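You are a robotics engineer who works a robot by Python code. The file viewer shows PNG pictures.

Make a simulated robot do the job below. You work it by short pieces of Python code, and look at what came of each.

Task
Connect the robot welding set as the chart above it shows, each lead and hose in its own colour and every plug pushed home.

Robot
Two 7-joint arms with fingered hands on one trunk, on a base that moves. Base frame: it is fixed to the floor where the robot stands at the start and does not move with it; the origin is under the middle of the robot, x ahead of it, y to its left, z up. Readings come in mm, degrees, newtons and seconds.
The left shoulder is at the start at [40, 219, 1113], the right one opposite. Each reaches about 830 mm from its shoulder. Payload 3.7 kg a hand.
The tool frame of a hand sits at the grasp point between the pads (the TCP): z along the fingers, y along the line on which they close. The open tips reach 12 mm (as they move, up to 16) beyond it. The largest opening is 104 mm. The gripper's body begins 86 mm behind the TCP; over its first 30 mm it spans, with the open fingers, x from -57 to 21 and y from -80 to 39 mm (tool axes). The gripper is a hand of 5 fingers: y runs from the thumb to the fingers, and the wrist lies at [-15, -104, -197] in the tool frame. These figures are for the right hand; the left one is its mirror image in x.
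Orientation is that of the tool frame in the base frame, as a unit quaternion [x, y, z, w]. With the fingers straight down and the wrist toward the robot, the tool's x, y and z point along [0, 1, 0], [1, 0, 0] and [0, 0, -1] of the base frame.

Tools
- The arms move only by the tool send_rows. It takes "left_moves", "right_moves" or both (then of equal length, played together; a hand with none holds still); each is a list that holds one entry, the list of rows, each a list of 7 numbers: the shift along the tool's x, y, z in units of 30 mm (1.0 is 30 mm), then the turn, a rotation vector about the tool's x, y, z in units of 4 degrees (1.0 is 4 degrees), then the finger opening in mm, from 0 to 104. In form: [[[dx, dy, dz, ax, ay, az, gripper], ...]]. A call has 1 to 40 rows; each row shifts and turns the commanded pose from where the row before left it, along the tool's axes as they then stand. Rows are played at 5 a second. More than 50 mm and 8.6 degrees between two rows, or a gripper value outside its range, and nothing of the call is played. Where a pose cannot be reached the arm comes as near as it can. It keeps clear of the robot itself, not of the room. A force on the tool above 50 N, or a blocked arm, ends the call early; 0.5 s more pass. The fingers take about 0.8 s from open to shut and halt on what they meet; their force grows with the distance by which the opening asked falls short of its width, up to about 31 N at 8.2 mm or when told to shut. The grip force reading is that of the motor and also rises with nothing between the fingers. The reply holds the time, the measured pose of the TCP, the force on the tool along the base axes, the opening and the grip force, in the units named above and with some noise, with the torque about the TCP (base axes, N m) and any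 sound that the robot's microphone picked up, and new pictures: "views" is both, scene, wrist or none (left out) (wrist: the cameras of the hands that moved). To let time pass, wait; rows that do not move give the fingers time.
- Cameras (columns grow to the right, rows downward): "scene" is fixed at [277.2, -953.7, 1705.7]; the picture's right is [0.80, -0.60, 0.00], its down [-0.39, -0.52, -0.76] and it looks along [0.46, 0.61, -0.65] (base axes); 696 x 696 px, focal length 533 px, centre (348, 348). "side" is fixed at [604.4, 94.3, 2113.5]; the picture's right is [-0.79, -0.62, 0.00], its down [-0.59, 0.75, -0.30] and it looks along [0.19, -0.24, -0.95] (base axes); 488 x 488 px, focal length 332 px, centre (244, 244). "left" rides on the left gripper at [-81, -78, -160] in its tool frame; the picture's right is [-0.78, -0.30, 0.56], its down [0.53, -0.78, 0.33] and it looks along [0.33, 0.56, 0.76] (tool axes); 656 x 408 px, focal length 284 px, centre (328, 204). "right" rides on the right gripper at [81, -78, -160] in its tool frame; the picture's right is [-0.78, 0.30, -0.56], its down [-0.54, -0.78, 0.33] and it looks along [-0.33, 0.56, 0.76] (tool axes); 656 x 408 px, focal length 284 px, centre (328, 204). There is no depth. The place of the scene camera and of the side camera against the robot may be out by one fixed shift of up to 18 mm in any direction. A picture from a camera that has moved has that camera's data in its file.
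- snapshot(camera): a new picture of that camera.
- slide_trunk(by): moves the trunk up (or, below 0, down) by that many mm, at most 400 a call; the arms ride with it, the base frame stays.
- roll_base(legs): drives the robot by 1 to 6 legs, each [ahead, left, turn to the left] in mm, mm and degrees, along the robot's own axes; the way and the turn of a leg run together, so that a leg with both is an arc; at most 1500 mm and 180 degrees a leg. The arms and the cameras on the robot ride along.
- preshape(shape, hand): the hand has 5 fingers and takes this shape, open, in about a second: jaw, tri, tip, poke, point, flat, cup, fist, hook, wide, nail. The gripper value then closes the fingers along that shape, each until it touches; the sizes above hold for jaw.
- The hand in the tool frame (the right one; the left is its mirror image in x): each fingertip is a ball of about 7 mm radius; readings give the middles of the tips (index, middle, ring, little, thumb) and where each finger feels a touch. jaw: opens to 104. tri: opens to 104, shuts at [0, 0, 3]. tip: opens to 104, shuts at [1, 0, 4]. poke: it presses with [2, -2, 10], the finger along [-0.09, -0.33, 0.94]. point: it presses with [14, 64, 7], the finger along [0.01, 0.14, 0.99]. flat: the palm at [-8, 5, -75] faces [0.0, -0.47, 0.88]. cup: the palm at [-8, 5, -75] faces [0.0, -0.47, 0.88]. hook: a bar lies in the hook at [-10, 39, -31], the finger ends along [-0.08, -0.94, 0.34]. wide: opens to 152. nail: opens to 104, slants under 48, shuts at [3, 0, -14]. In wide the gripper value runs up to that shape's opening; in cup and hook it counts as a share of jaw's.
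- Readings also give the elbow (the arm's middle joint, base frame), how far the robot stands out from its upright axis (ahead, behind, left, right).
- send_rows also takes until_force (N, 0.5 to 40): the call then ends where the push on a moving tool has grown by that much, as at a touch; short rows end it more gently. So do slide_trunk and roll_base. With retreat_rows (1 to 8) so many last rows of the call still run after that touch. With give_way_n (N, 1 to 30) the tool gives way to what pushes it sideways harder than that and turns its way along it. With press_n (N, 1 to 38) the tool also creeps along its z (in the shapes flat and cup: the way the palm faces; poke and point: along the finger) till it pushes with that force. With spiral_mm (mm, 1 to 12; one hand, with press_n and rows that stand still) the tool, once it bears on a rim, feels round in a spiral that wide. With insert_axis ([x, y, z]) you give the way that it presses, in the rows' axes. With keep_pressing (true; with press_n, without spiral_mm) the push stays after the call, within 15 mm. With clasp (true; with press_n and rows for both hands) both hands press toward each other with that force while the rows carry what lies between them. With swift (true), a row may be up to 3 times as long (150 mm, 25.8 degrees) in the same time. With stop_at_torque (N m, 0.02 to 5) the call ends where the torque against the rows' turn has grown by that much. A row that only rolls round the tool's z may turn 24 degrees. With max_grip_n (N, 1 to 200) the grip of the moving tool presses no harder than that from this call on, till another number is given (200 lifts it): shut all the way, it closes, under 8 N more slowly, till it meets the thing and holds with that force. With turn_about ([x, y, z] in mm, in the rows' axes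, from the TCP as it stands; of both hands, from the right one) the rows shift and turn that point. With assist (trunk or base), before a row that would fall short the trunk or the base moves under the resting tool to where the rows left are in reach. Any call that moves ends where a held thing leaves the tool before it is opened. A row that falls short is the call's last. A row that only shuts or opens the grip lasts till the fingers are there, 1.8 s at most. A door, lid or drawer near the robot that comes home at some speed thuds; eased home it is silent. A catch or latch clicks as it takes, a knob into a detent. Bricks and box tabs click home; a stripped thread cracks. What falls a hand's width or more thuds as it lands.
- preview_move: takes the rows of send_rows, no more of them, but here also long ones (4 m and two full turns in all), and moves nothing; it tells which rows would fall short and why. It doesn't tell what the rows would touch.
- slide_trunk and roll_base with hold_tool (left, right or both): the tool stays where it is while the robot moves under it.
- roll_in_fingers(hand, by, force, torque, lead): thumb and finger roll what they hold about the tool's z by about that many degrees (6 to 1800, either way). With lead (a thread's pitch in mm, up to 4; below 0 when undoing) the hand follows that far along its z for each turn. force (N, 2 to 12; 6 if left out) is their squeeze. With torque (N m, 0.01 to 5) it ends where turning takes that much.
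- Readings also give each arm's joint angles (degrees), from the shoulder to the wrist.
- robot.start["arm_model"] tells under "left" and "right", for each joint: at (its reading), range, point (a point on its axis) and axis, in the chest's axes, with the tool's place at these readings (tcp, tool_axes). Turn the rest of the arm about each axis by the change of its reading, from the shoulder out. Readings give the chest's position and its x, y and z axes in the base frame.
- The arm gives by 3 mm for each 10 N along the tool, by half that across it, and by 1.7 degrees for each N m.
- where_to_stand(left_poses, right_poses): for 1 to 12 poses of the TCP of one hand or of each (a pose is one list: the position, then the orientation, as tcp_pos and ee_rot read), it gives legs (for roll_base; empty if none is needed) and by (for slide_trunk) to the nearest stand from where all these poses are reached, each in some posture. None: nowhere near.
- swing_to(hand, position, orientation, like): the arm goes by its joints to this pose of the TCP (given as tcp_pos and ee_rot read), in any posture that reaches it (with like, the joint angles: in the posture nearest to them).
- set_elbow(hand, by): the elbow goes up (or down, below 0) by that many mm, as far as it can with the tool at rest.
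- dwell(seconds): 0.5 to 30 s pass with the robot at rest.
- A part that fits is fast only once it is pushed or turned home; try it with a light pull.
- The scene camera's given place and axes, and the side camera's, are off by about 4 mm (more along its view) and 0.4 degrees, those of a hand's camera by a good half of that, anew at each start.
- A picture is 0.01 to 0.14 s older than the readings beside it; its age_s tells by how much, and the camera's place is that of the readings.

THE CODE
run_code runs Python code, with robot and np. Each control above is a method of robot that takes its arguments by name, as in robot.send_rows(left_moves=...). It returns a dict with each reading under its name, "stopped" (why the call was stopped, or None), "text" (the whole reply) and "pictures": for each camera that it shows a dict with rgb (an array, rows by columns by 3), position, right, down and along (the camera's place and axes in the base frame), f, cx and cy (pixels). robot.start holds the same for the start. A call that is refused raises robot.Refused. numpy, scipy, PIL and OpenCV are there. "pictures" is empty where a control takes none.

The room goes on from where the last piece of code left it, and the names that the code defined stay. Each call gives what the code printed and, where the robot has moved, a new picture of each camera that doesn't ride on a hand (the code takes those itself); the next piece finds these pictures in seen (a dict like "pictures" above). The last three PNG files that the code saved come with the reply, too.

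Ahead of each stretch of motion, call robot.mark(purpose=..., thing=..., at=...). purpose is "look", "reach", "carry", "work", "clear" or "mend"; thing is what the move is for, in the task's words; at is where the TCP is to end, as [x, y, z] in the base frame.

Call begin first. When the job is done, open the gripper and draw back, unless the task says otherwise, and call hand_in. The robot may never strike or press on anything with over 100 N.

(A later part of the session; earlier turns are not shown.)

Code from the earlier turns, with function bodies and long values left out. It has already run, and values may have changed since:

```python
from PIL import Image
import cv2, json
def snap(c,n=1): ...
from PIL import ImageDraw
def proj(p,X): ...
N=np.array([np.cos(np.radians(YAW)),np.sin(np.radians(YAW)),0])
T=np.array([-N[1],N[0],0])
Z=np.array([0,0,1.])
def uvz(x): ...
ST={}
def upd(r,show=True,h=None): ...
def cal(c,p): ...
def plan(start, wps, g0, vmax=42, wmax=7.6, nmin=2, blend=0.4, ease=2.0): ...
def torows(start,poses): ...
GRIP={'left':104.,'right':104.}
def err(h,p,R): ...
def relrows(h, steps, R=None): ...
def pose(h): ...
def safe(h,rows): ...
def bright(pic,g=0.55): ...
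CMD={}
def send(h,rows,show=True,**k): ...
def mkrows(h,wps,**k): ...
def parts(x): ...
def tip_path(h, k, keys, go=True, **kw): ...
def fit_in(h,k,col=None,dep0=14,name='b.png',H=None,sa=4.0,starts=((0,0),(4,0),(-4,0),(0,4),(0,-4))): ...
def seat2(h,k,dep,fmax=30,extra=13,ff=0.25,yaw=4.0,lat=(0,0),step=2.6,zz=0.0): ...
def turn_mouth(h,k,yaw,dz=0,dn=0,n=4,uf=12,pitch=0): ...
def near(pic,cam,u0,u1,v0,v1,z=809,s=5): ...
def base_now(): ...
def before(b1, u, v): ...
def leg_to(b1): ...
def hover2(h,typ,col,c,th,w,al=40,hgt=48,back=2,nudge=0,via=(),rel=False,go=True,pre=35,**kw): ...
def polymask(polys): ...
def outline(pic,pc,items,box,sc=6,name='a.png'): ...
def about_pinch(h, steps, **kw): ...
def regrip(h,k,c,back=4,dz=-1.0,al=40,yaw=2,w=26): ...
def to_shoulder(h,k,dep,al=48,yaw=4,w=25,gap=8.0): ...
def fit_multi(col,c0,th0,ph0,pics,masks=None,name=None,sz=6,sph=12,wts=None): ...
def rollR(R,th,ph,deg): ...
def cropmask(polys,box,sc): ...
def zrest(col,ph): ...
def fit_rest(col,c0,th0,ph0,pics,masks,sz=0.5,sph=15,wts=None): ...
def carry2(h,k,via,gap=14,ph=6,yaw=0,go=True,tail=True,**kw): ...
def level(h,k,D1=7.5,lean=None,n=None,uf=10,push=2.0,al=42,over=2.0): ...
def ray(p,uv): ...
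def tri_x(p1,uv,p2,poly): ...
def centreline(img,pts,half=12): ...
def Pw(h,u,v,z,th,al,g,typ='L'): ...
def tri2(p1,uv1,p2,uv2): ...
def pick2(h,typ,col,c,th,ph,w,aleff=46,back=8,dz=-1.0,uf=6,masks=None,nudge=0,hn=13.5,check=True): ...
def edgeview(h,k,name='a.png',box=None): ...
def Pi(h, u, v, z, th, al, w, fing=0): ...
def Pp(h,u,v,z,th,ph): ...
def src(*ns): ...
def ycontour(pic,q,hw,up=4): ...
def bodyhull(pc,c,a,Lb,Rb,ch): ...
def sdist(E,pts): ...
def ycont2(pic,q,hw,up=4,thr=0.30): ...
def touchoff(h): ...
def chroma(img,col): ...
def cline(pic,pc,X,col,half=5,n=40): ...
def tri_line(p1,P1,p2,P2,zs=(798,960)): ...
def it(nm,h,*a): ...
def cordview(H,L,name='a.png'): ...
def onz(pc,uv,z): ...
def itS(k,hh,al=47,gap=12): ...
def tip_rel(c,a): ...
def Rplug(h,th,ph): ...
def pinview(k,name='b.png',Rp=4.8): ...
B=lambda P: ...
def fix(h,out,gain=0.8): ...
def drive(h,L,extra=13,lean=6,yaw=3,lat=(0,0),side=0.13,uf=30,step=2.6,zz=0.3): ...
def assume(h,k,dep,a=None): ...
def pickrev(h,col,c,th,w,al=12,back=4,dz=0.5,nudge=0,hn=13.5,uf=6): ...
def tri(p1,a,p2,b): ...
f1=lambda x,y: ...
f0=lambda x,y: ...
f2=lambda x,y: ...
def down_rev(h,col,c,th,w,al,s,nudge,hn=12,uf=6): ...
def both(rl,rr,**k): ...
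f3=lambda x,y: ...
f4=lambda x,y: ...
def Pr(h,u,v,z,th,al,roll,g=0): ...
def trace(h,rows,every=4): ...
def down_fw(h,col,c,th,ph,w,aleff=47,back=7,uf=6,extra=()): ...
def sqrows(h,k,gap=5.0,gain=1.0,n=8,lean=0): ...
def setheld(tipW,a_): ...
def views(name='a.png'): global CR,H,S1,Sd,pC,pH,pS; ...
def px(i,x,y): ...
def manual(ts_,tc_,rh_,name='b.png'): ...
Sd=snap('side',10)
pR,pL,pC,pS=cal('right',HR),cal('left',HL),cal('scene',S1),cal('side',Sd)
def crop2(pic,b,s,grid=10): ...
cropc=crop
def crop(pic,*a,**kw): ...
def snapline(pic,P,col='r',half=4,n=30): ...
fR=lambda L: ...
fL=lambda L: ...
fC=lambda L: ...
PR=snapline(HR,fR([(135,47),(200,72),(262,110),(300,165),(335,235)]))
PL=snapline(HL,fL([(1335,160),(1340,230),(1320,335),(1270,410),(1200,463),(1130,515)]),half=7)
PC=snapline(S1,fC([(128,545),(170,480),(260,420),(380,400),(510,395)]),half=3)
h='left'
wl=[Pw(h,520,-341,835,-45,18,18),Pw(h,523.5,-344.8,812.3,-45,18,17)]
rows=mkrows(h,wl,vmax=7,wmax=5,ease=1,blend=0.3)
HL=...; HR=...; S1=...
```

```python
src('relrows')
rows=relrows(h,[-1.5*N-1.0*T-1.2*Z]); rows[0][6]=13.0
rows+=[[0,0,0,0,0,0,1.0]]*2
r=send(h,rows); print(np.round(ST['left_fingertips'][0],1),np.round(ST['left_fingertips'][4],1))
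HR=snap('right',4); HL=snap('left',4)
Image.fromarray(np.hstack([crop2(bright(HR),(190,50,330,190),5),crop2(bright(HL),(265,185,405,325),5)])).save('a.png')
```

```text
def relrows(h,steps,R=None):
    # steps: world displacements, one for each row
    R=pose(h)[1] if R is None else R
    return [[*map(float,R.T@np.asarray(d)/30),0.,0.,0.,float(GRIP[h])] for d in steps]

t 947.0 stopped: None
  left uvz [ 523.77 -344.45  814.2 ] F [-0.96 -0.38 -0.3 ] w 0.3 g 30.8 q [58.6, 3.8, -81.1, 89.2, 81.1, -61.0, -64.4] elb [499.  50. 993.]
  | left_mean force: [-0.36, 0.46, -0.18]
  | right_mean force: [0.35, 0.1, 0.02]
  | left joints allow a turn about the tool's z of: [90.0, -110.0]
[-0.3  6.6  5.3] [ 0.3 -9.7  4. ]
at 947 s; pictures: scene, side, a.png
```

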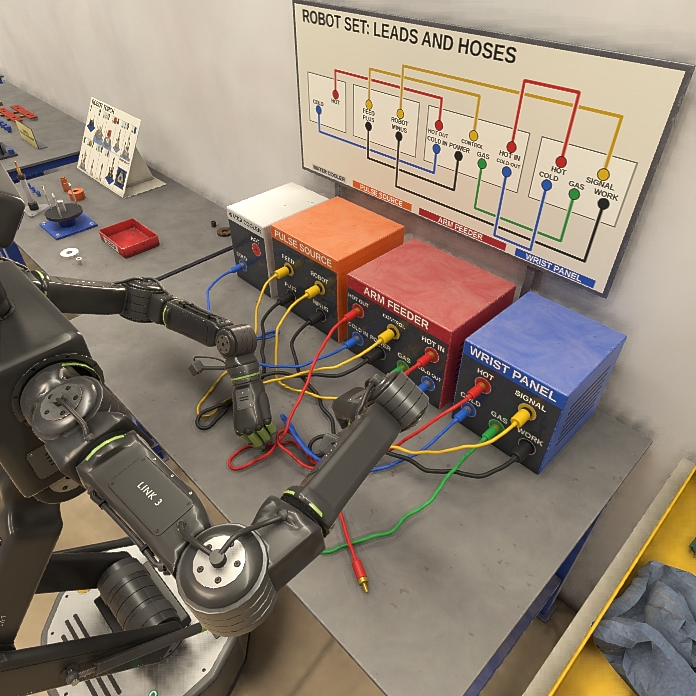

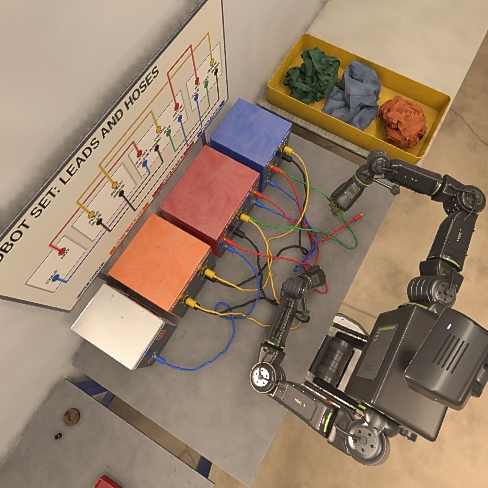

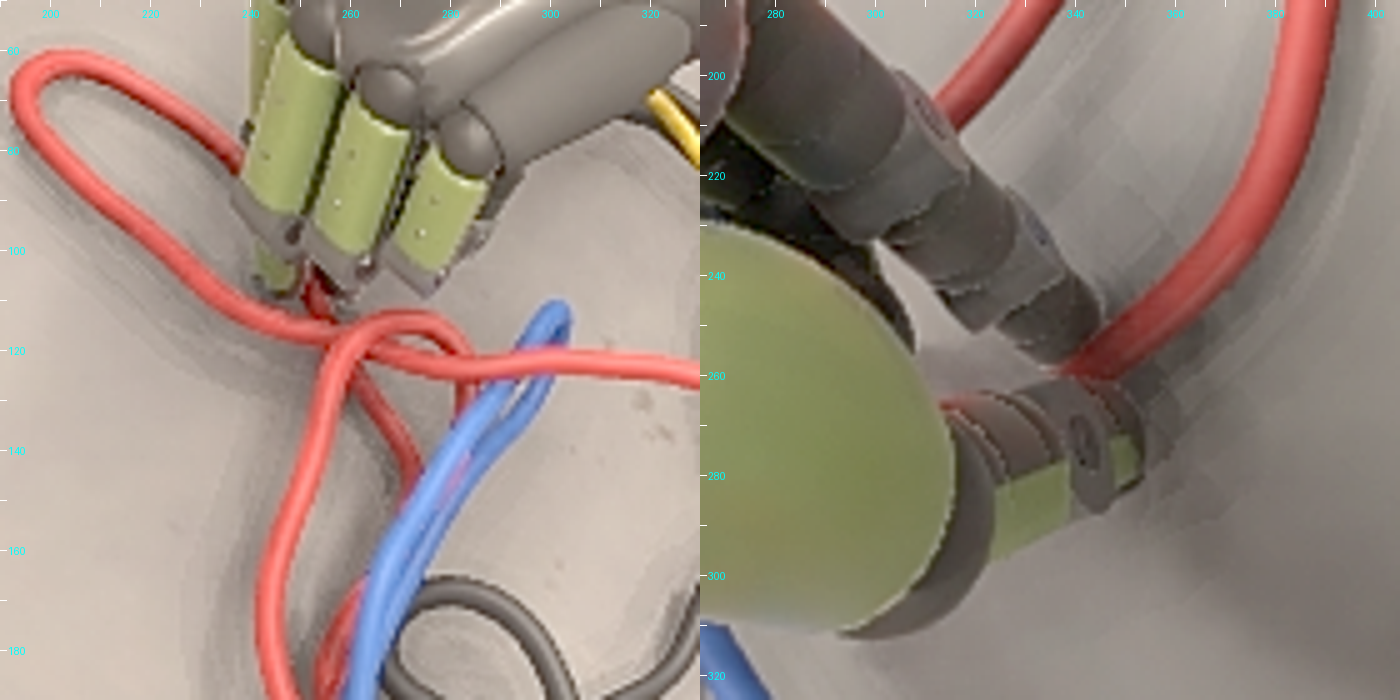

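```python
CMD[h]=None
wl=[Pw(h,498,-312,828,-47,18,1),Pw(h,450,-232,840,-58,15,1)]
rows=mkrows(h,wl,vmax=6,wmax=4,ease=1,blend=0.4); print(len(rows)); trace(h,rows,8)
def look2():
    global HR,HL,Sd,S1
    HR=snap('right',3); HL=snap('left',3); Image.fromarray(np.hstack([HL['rgb'],HR['rgb']])).save('b.png')
    Image.fromarray(crop2(HR,(100,0,400,330),3,grid=20)).save('a.png')
if safe(h,rows):
    robot.mark(purpose="work",thing="draw the red hose's free end out of the other hose's bight",at=list(wl[-1][0]))
    r=send(h,rows,until_force=6); look2()
```

```text
25
    7 [ 499. -313.  829.] [ 59.   9. -81.  99.  81. -63. -62.] e0 [501.  81. 994.]
    15 [ 475. -274.  837.] [ 59.  15. -81. 106.  85. -66. -64.] e0 [498. 113. 998.]
    23 [ 451. -234.  843.] [ 59.  21. -81. 113.  89. -69. -68.] e0 [ 492.  143. 1002.]
    24 [ 449. -232.  843.] [ 59.  21. -81. 114.  89. -69. -68.] e0 [ 491.  145. 1003.]
t 953.2 stopped: None
  left uvz [ 449.06 -233.28  843.6 ] F [ 3.1  -3.32 -0.1 ] w 0.3 g 30.8 q [59.4, 21.3, -81.2, 114.1, 89.1, -68.4, -67.6] elb [ 495.  146. 1003.]
  | left joints allow a turn about the tool's z of: [170.0, -120.0]
at 953 s; pictures: scene, side, b.png, a.png
```

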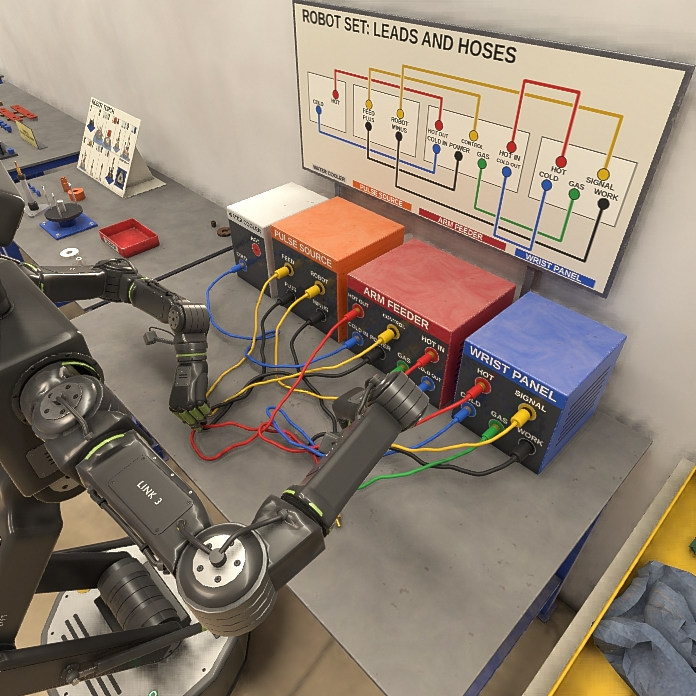

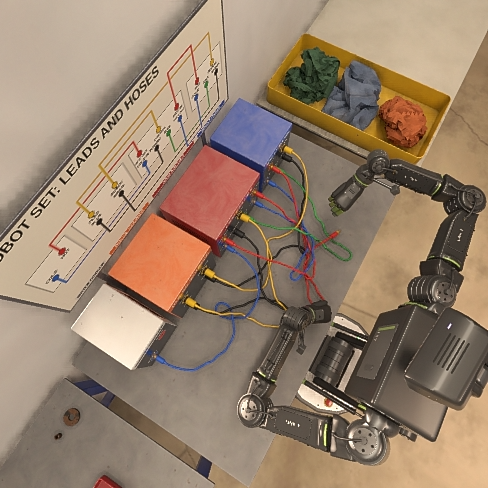

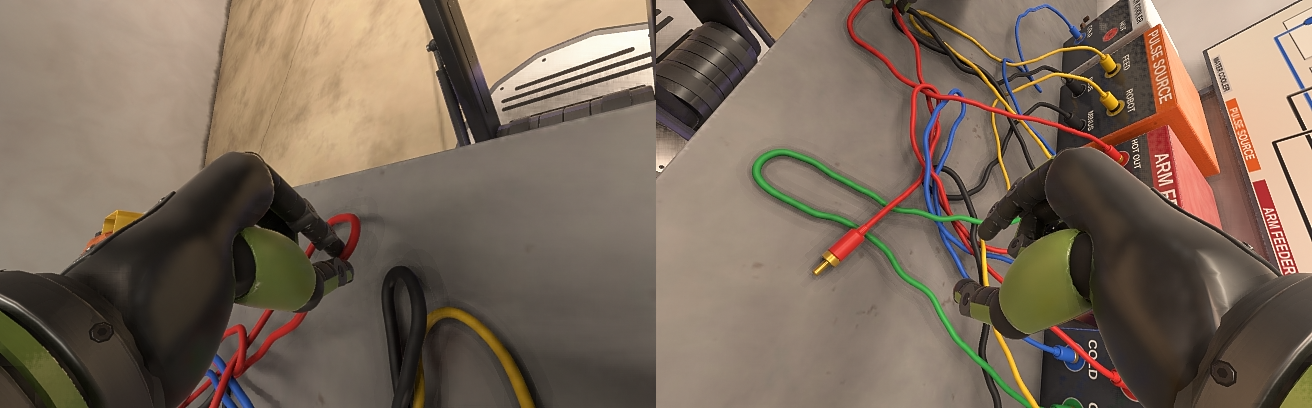

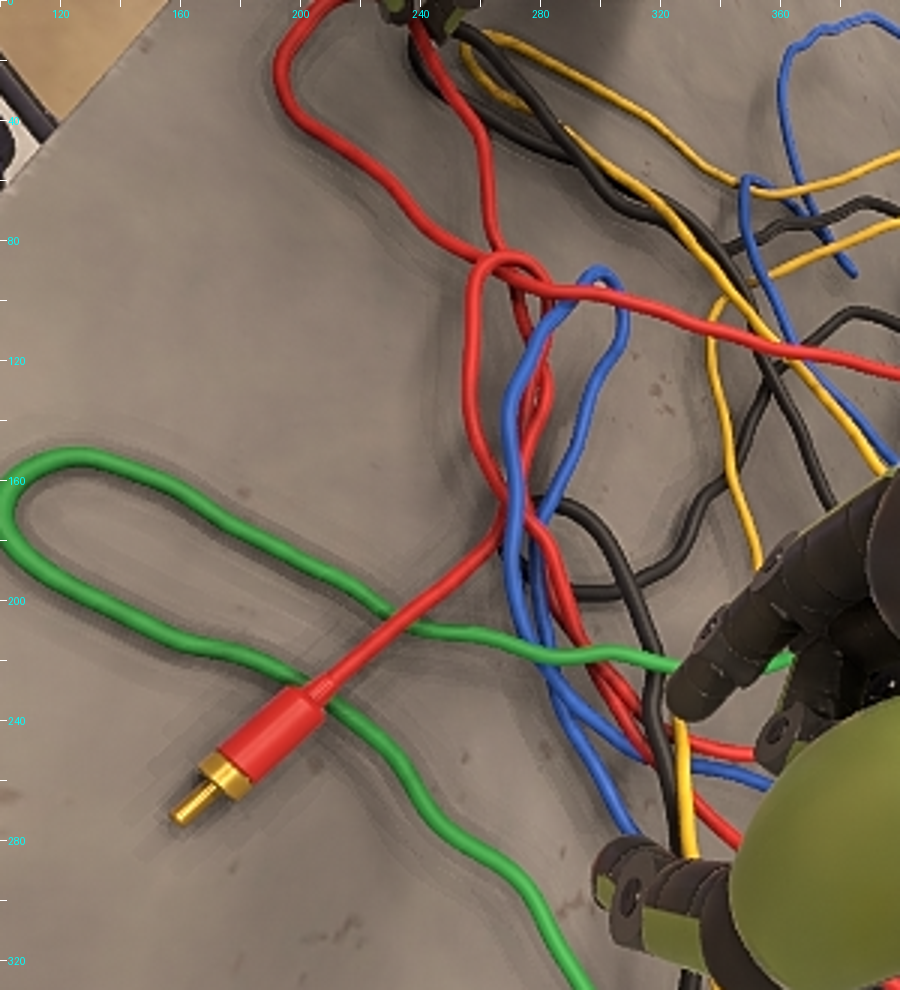

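```python
Sd=snap('side',10); S1=snap('scene',10); HR=snap('right',6)
Image.fromarray(np.vstack([near(Sd,'side',380,700,-700,-140,z=815,s=2.2),near(HR,'right',380,700,-700,-140,z=815,s=2.2)])).save('a.png') if False else None
def near2(pic,cam,u0,u1,v0,v1,z,s):
    p=cal(cam,pic); us=np.arange(u1,u0,-1/s); vs=np.arange(v1,v0,-1/s); U,V=np.meshgrid(us,vs,indexing='ij'); uv=proj(p,U[...,None]*N+V[...,None]*T+z*Z)
    im=Image.fromarray(cv2.remap(pic['rgb'],(uv[...,0]-0.5).astype(np.float32),(uv[...,1]-0.5).astype(np.float32),cv2.INTER_CUBIC)); d=ImageDraw.Draw(im)
    for u in range(int(np.ceil(u0/20))*20,u1,20): d.line([0,(u1-u)*s,8,(u1-u)*s],fill='white'); d.text((10,(u1-u)*s-5),str(u),fill='cyan')
    for v in range(int(np.ceil(v0/40))*40,v1,40): d.line([(v1-v)*s,0,(v1-v)*s,8],fill='white'); d.text(((v1-v)*s+2,8),str(v),fill='cyan')
    return np.array(im)
Image.fromarray(np.vstack([near2(Sd,'side',380,700,-700,-140,820,2.2),near2(HR,'right',380,700,-700,-140,820,2.2)])).save('a.png')
Image.fromarray(crop2(bright(HR),(230,60,330,230),7)).save('b.png')
```

```text
at 953 s; pictures: a.png, b.png
```

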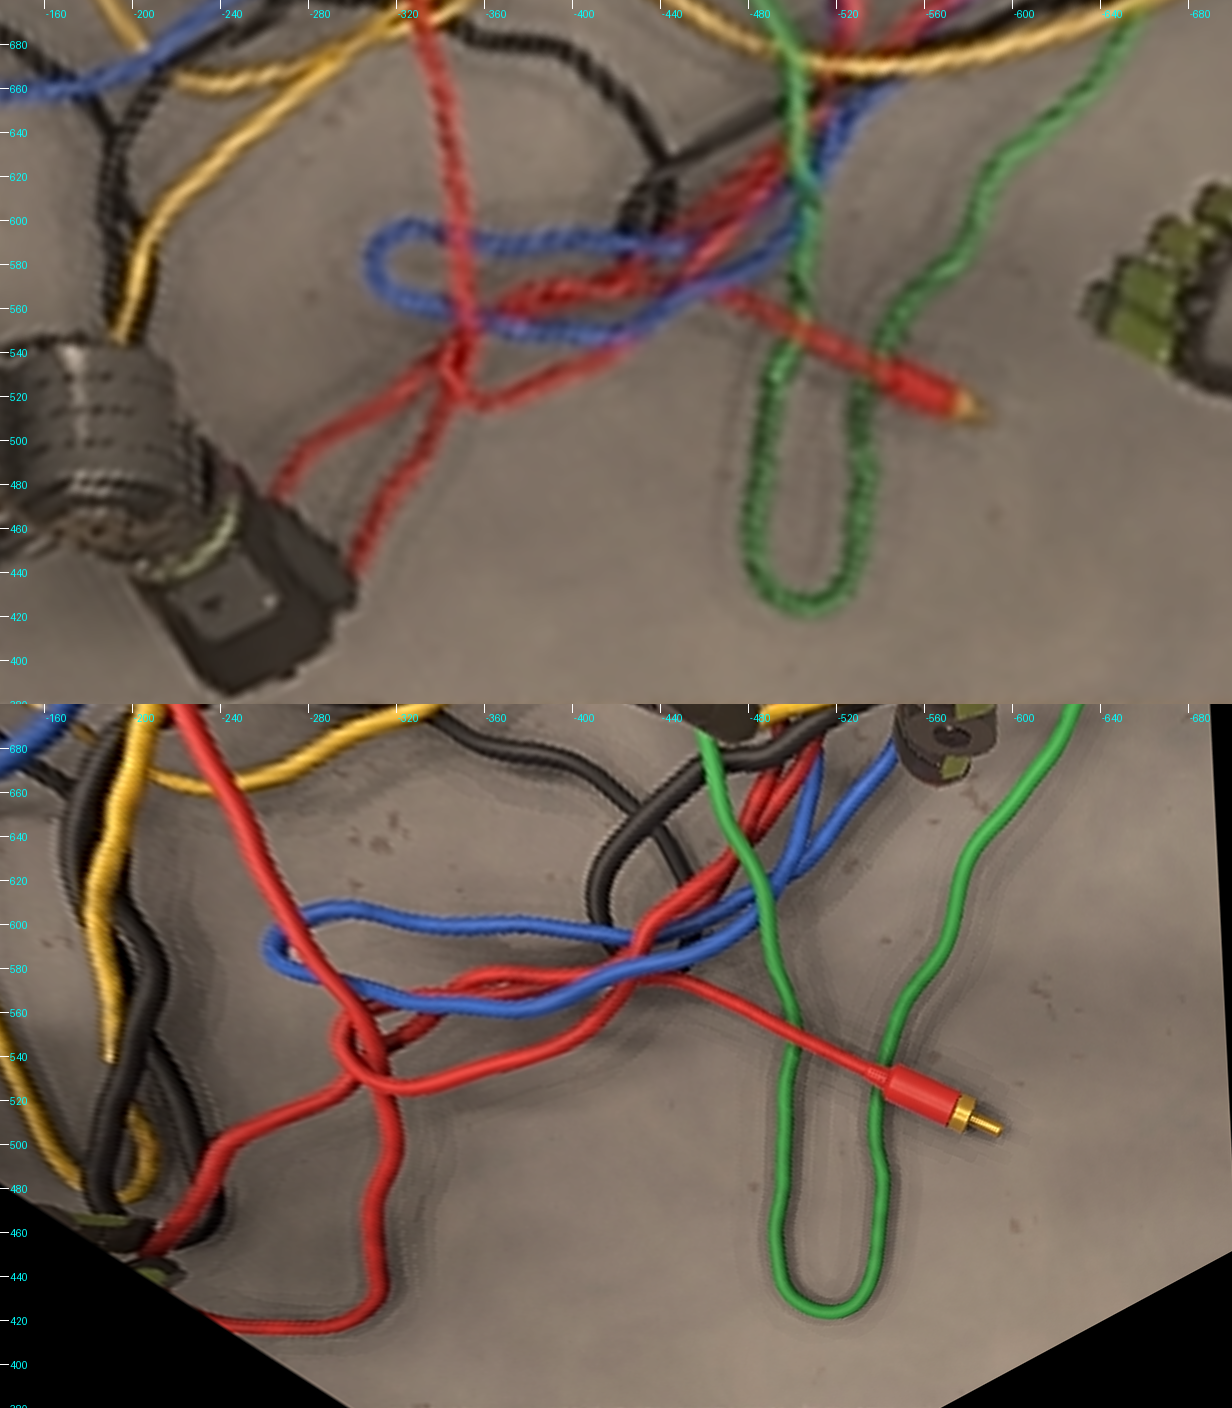

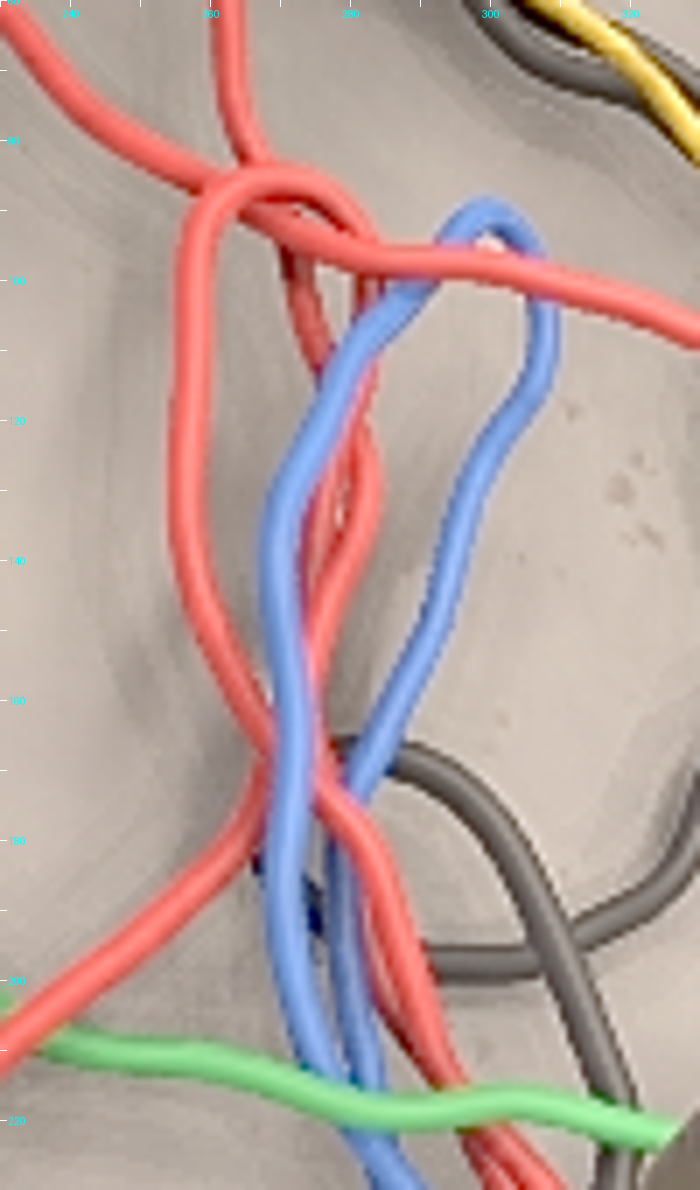

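```python
CMD[h]=None
wl=[Pw(h,425,-150,852,-64,15,1)]
rows=mkrows(h,wl,vmax=5,wmax=4,ease=1); print(len(rows))
if safe(h,rows):
    robot.mark(purpose="work",thing="draw the red hose's free end out of the other hose's bight",at=list(wl[-1][0]))
    r=send(h,rows,until_force=4.5)
    HR=snap('right',4); HL=snap('left',3); Sd=snap('side',6); Image.fromarray(np.hstack([HL['rgb'],HR['rgb']])).save('b.png')
    Image.fromarray(np.vstack([near2(Sd,'side',380,700,-660,-100,820,2.2),near2(HR,'right',380,700,-660,-100,820,2.2)])).save('a.png')
```

```text
19
t 957.6 stopped: None
  left uvz [ 425.21 -148.48  853.5 ] F [ 4.56 -5.32  0.7 ] w 0.3 g 31.7 q [59.4, 36.5, -80.1, 125.8, 95.3, -71.0, -76.7] elb [ 461.  221. 1023.]
  | left joints allow a turn about the tool's z of: [150.0, -70.0]
at 958 s; pictures: scene, side, b.png, a.png
```

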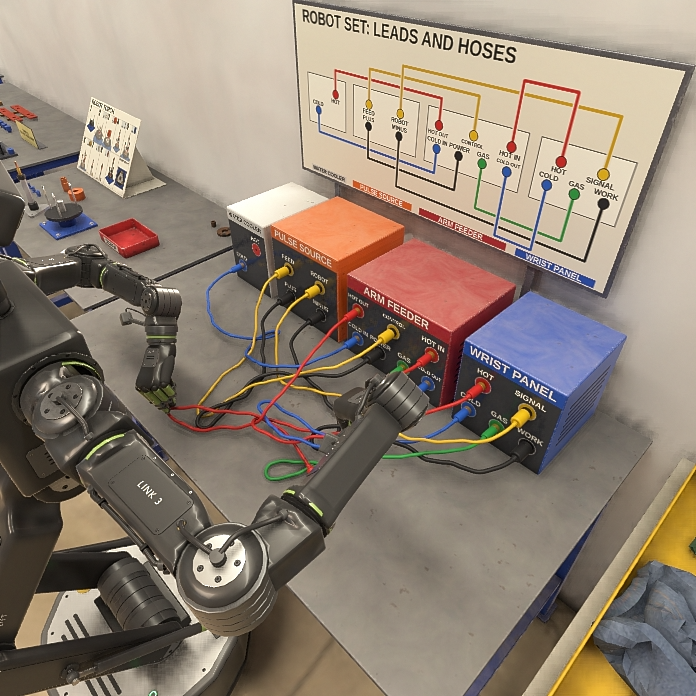

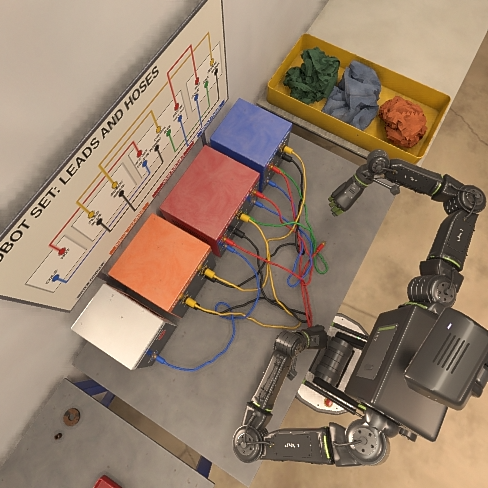

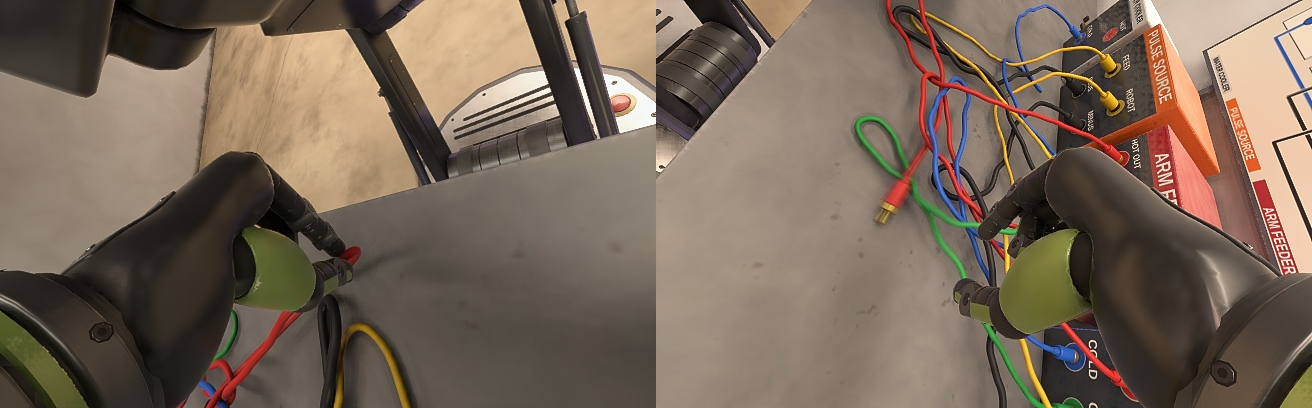

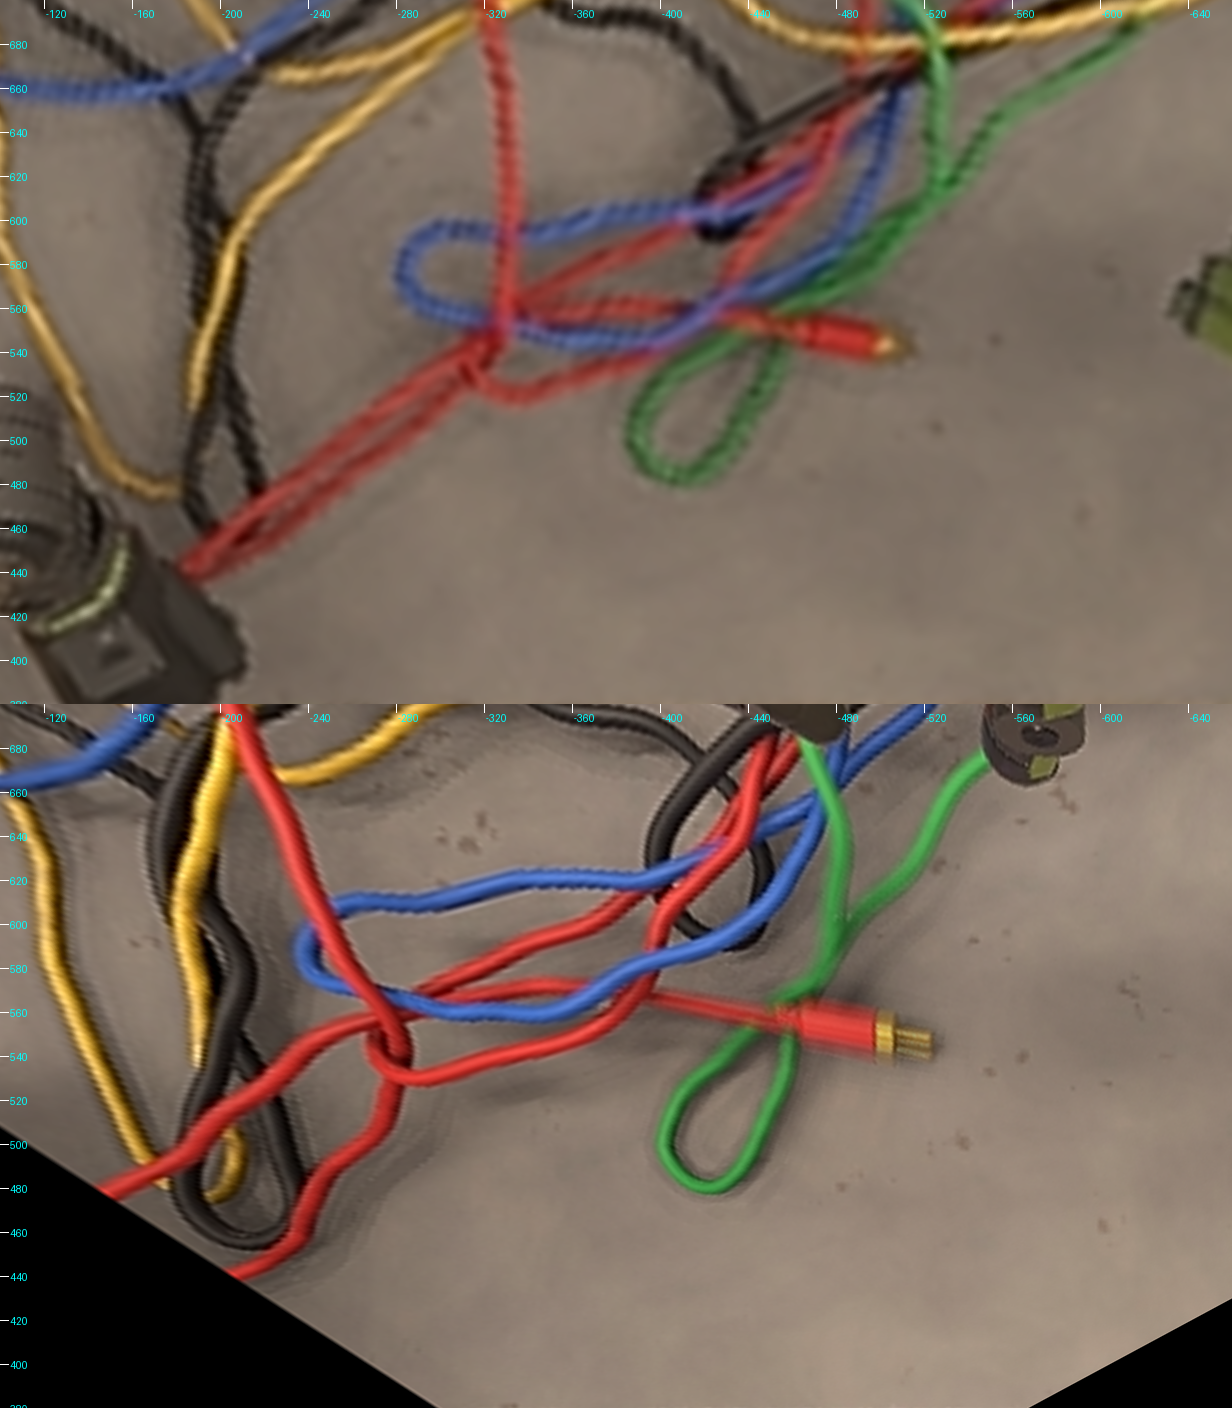

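```python
HR=snap('right',8); HL=snap('left',8); S1=snap('scene',10); Sd=snap('side',10)
r=upd(robot.snapshot(camera='left'),False) if False else None
Image.fromarray(np.hstack([crop2(bright(HR),(220,20,330,170),7),crop2(bright(HL),(195,258,305,408),7)])).save('a.png')
Image.fromarray(crop2(S1,(155,385,345,490),8)).save('b.png')
print(robot.snapshot(camera='side')['text'][:600])
```

```text
taken
at 958 s; pictures: a.png, b.png
```

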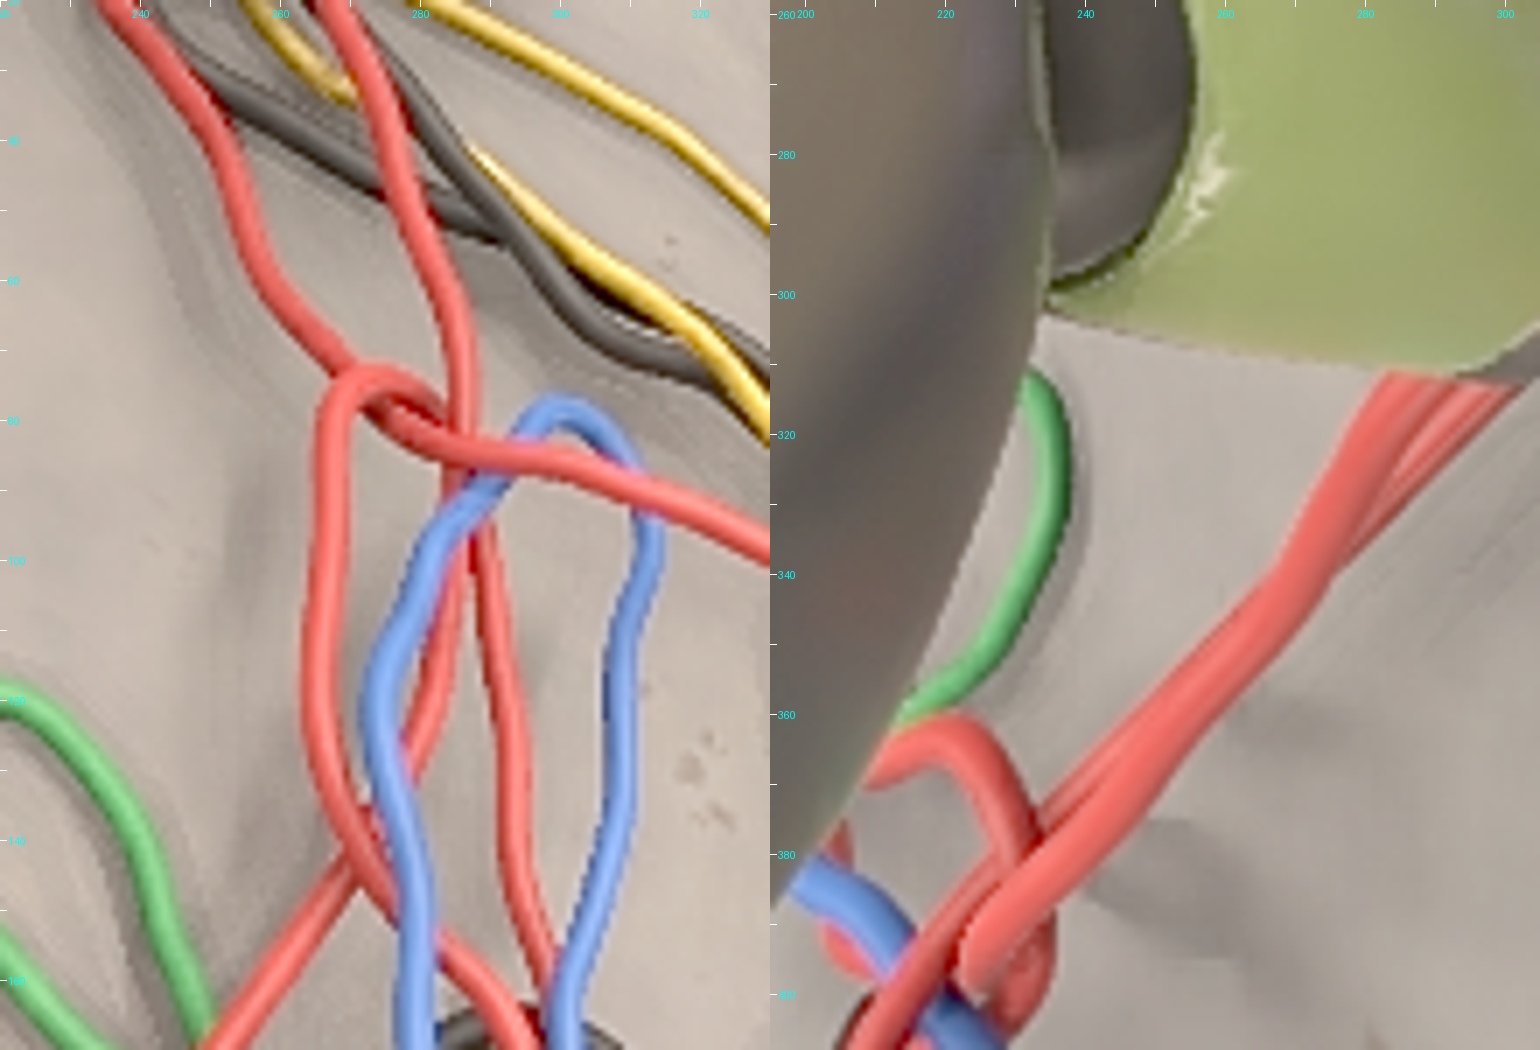

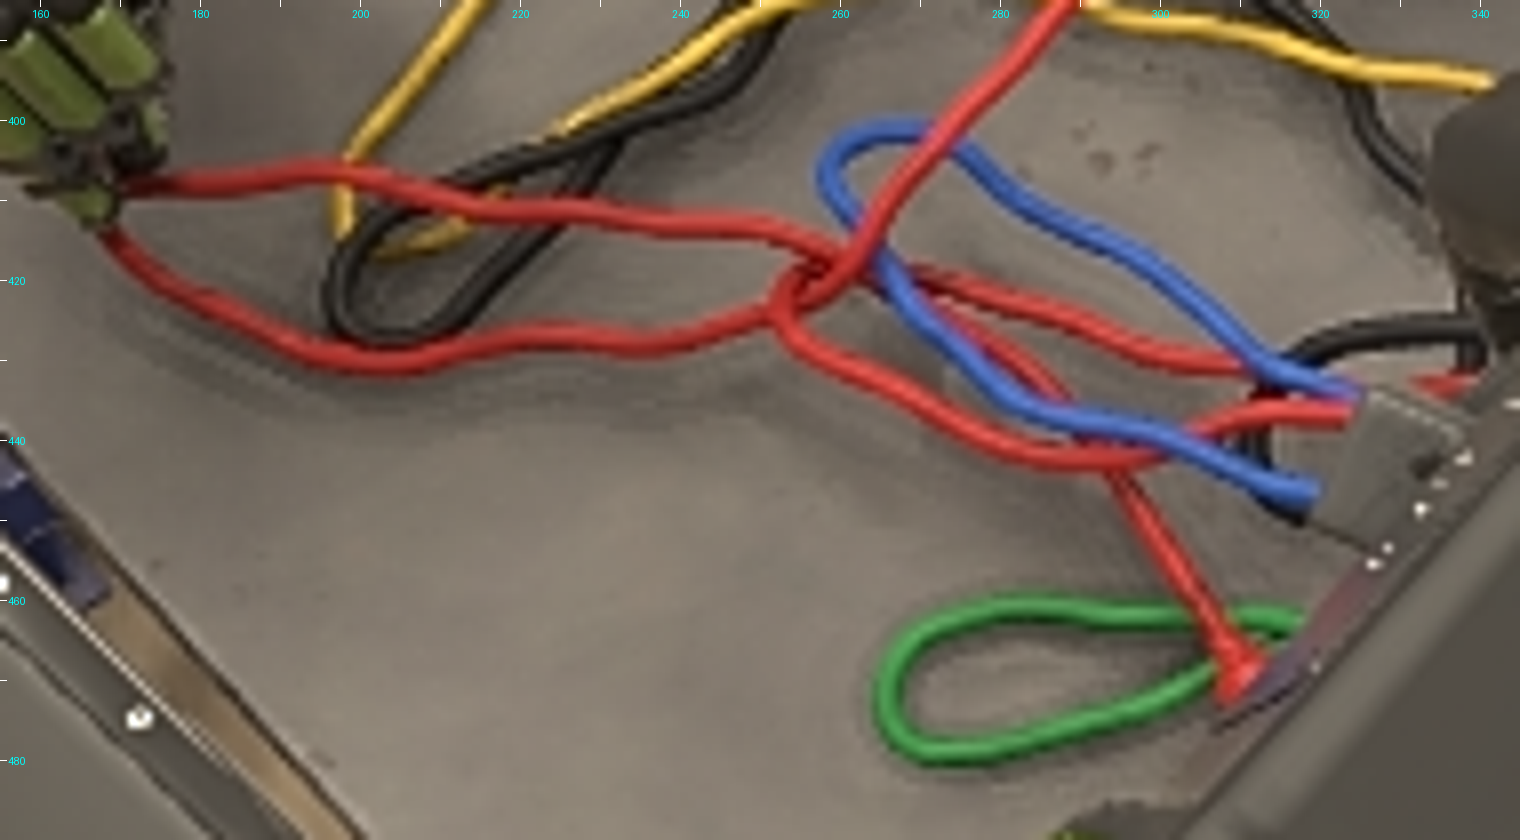

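```python
pR,pL,pC,pS=cal('right',HR),cal('left',HL),cal('scene',S1),cal('side',Sd)
fR=lambda L:[(220+x/7,20+y/7) for x,y in L]; fC=lambda L:[(155+x/8,385+y/8) for x,y in L]; fL=lambda L:[(195+(x-770)/7,258+y/7) for x,y in L]
UR=snapline(HR,fR([(335,10),(385,110),(415,210),(455,320),(465,400)]),half=3)
UC=snapline(S1,fC([(150,187),(330,172),(480,207),(650,224),(760,230),(820,255)]),half=2.5)
UL=snapline(HL,fL([(1410,385),(1340,490),(1290,610),(1200,715),(1100,830),(1000,930)]),half=4)
LR=snapline(HR,fR([(125,10),(215,130),(260,270),(335,360)]),half=3)
LC=snapline(S1,fC([(125,260),(220,315),(370,360),(540,338),(660,342),(755,315)]),half=2.5)
np.set_printoptions(precision=1,suppress=True)
print(tri_line(pL,UL[::3],pR,UR)); print(tri_line(pL,UL[::3],pC,UC)); print(tri_line(pC,LC[::3],pR,LR))
print('tip',tri(pC,fC([(782,305)])[0],pL,fL([(950,738)])[0]))
print('blue tip',tri(pC,fC([(828,175)])[0],pR,fR([(555,410)])[0]))
np.set_printoptions(precision=2,suppress=True)
```

```text
[[ 467.1 -227.6  839.1   20.2]
 [ 473.1 -231.1  843.7   15.1]
 [ 480.  -232.5  847.5    9.4]
 [ 486.8 -233.6  851.     3.9]
 [ 492.6 -236.   854.5    0. ]
 [ 499.2 -243.7  855.9    0. ]
 [ 506.2 -252.7  857.2    0. ]
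 [ 515.3 -264.7  855.9    0.1]
 [ 523.8 -275.   855.9    0.1]
 [ 531.  -284.6  857.8    0.1]]
[[ 463.5 -197.2  859.9    0.1]
 [ 469.4 -205.5  860.5    0.1]
 [ 477.3 -216.7  857.5    0.1]
 [ 485.7 -228.3  854.3    0.1]
 [ 492.9 -237.4  853.7    0.1]
 [ 499.6 -245.6  854.8    0. ]
 [ 506.7 -254.7  856.1    0.1]
 [ 515.7 -266.3  855.1    0.1]
 [ 524.3 -276.6  855.1    0.1]
 [ 531.7 -286.9  856.7    0. ]]
[[ 430.8 -127.7  798.    40.6]
 [ 434.2 -151.2  798.    31.8]
 [ 441.2 -172.7  798.    21.5]
 [ 447.7 -194.   798.    11.5]
 [ 458.4 -210.4  798.     1.9]
 [ 462.7 -245.5  827.2    0. ]
 [ 475.6 -259.8  834.2    0. ]
 [ 482.5 -285.4  850.7    0. ]
 [ 482.3 -322.3  878.1    0. ]
 [ 511.7 -301.7  842.9    0. ]]
tip (array([ 522.2, -318.7,  855.8]), 4.2)
blue tip (array([ 562.3, -287.6,  854. ]), 0.7)
at 958 s; pictures: none, as the robot has not moved
```

```python
CMD[h]=None; GRIP[h]=1
p,R=pose(h)
rows=mkrows(h,[Pw(h,434,-162,851,-60,15,1)],vmax=8,ease=1)
CMD[h]=None
st=pose(h); wps=[Pw(h,434,-162,851,-60,15,1),Pw(h,443,-173,853,-58,15,20),Pw(h,480,-220,866,-54,15,20),Pw(h,511,-260,872,-52,15,20)]
ps=plan(st,wps[:2],1,vmax=8,wmax=4,ease=1)+plan(wps[1][:2],wps[2:],20,vmax=24,wmax=5,ease=1.5)
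rows=torows(st,ps); print(len(rows),[round(r_[6]) for r_ in rows])
if safe(h,rows):
    robot.mark(purpose="reach",thing="red hose, nearer the bight for a second stroke",at=list(wps[-1][0]))
    r=send(h,rows)
    HR=snap('right',6); HL=snap('left',6); S1=snap('scene',8)
    Image.fromarray(np.hstack([crop2(bright(HR),(190,0,330,170),5),crop2(bright(HL),(265,170,425,340),5)])).save('a.png')
    Image.fromarray(crop2(S1,(155,385,345,490),8)).save('b.png')
```

```text
12 [1, 1, 5, 15, 20, 20, 20, 20, 20, 20, 20, 20]
t 960.7 stopped: None
  left uvz [ 510.94 -257.92  874.4 ] F [-0.33  0.55 -0.5 ] w 20.4 g 0.1 q [64.5, 16.5, -77.2, 103.3, 93.6, -70.4, -67.8] elb [ 513.  120. 1027.]
  | left joints allow a turn about the tool's z of: [150.0, -150.0]
at 961 s; pictures: scene, side, a.png, b.png
```

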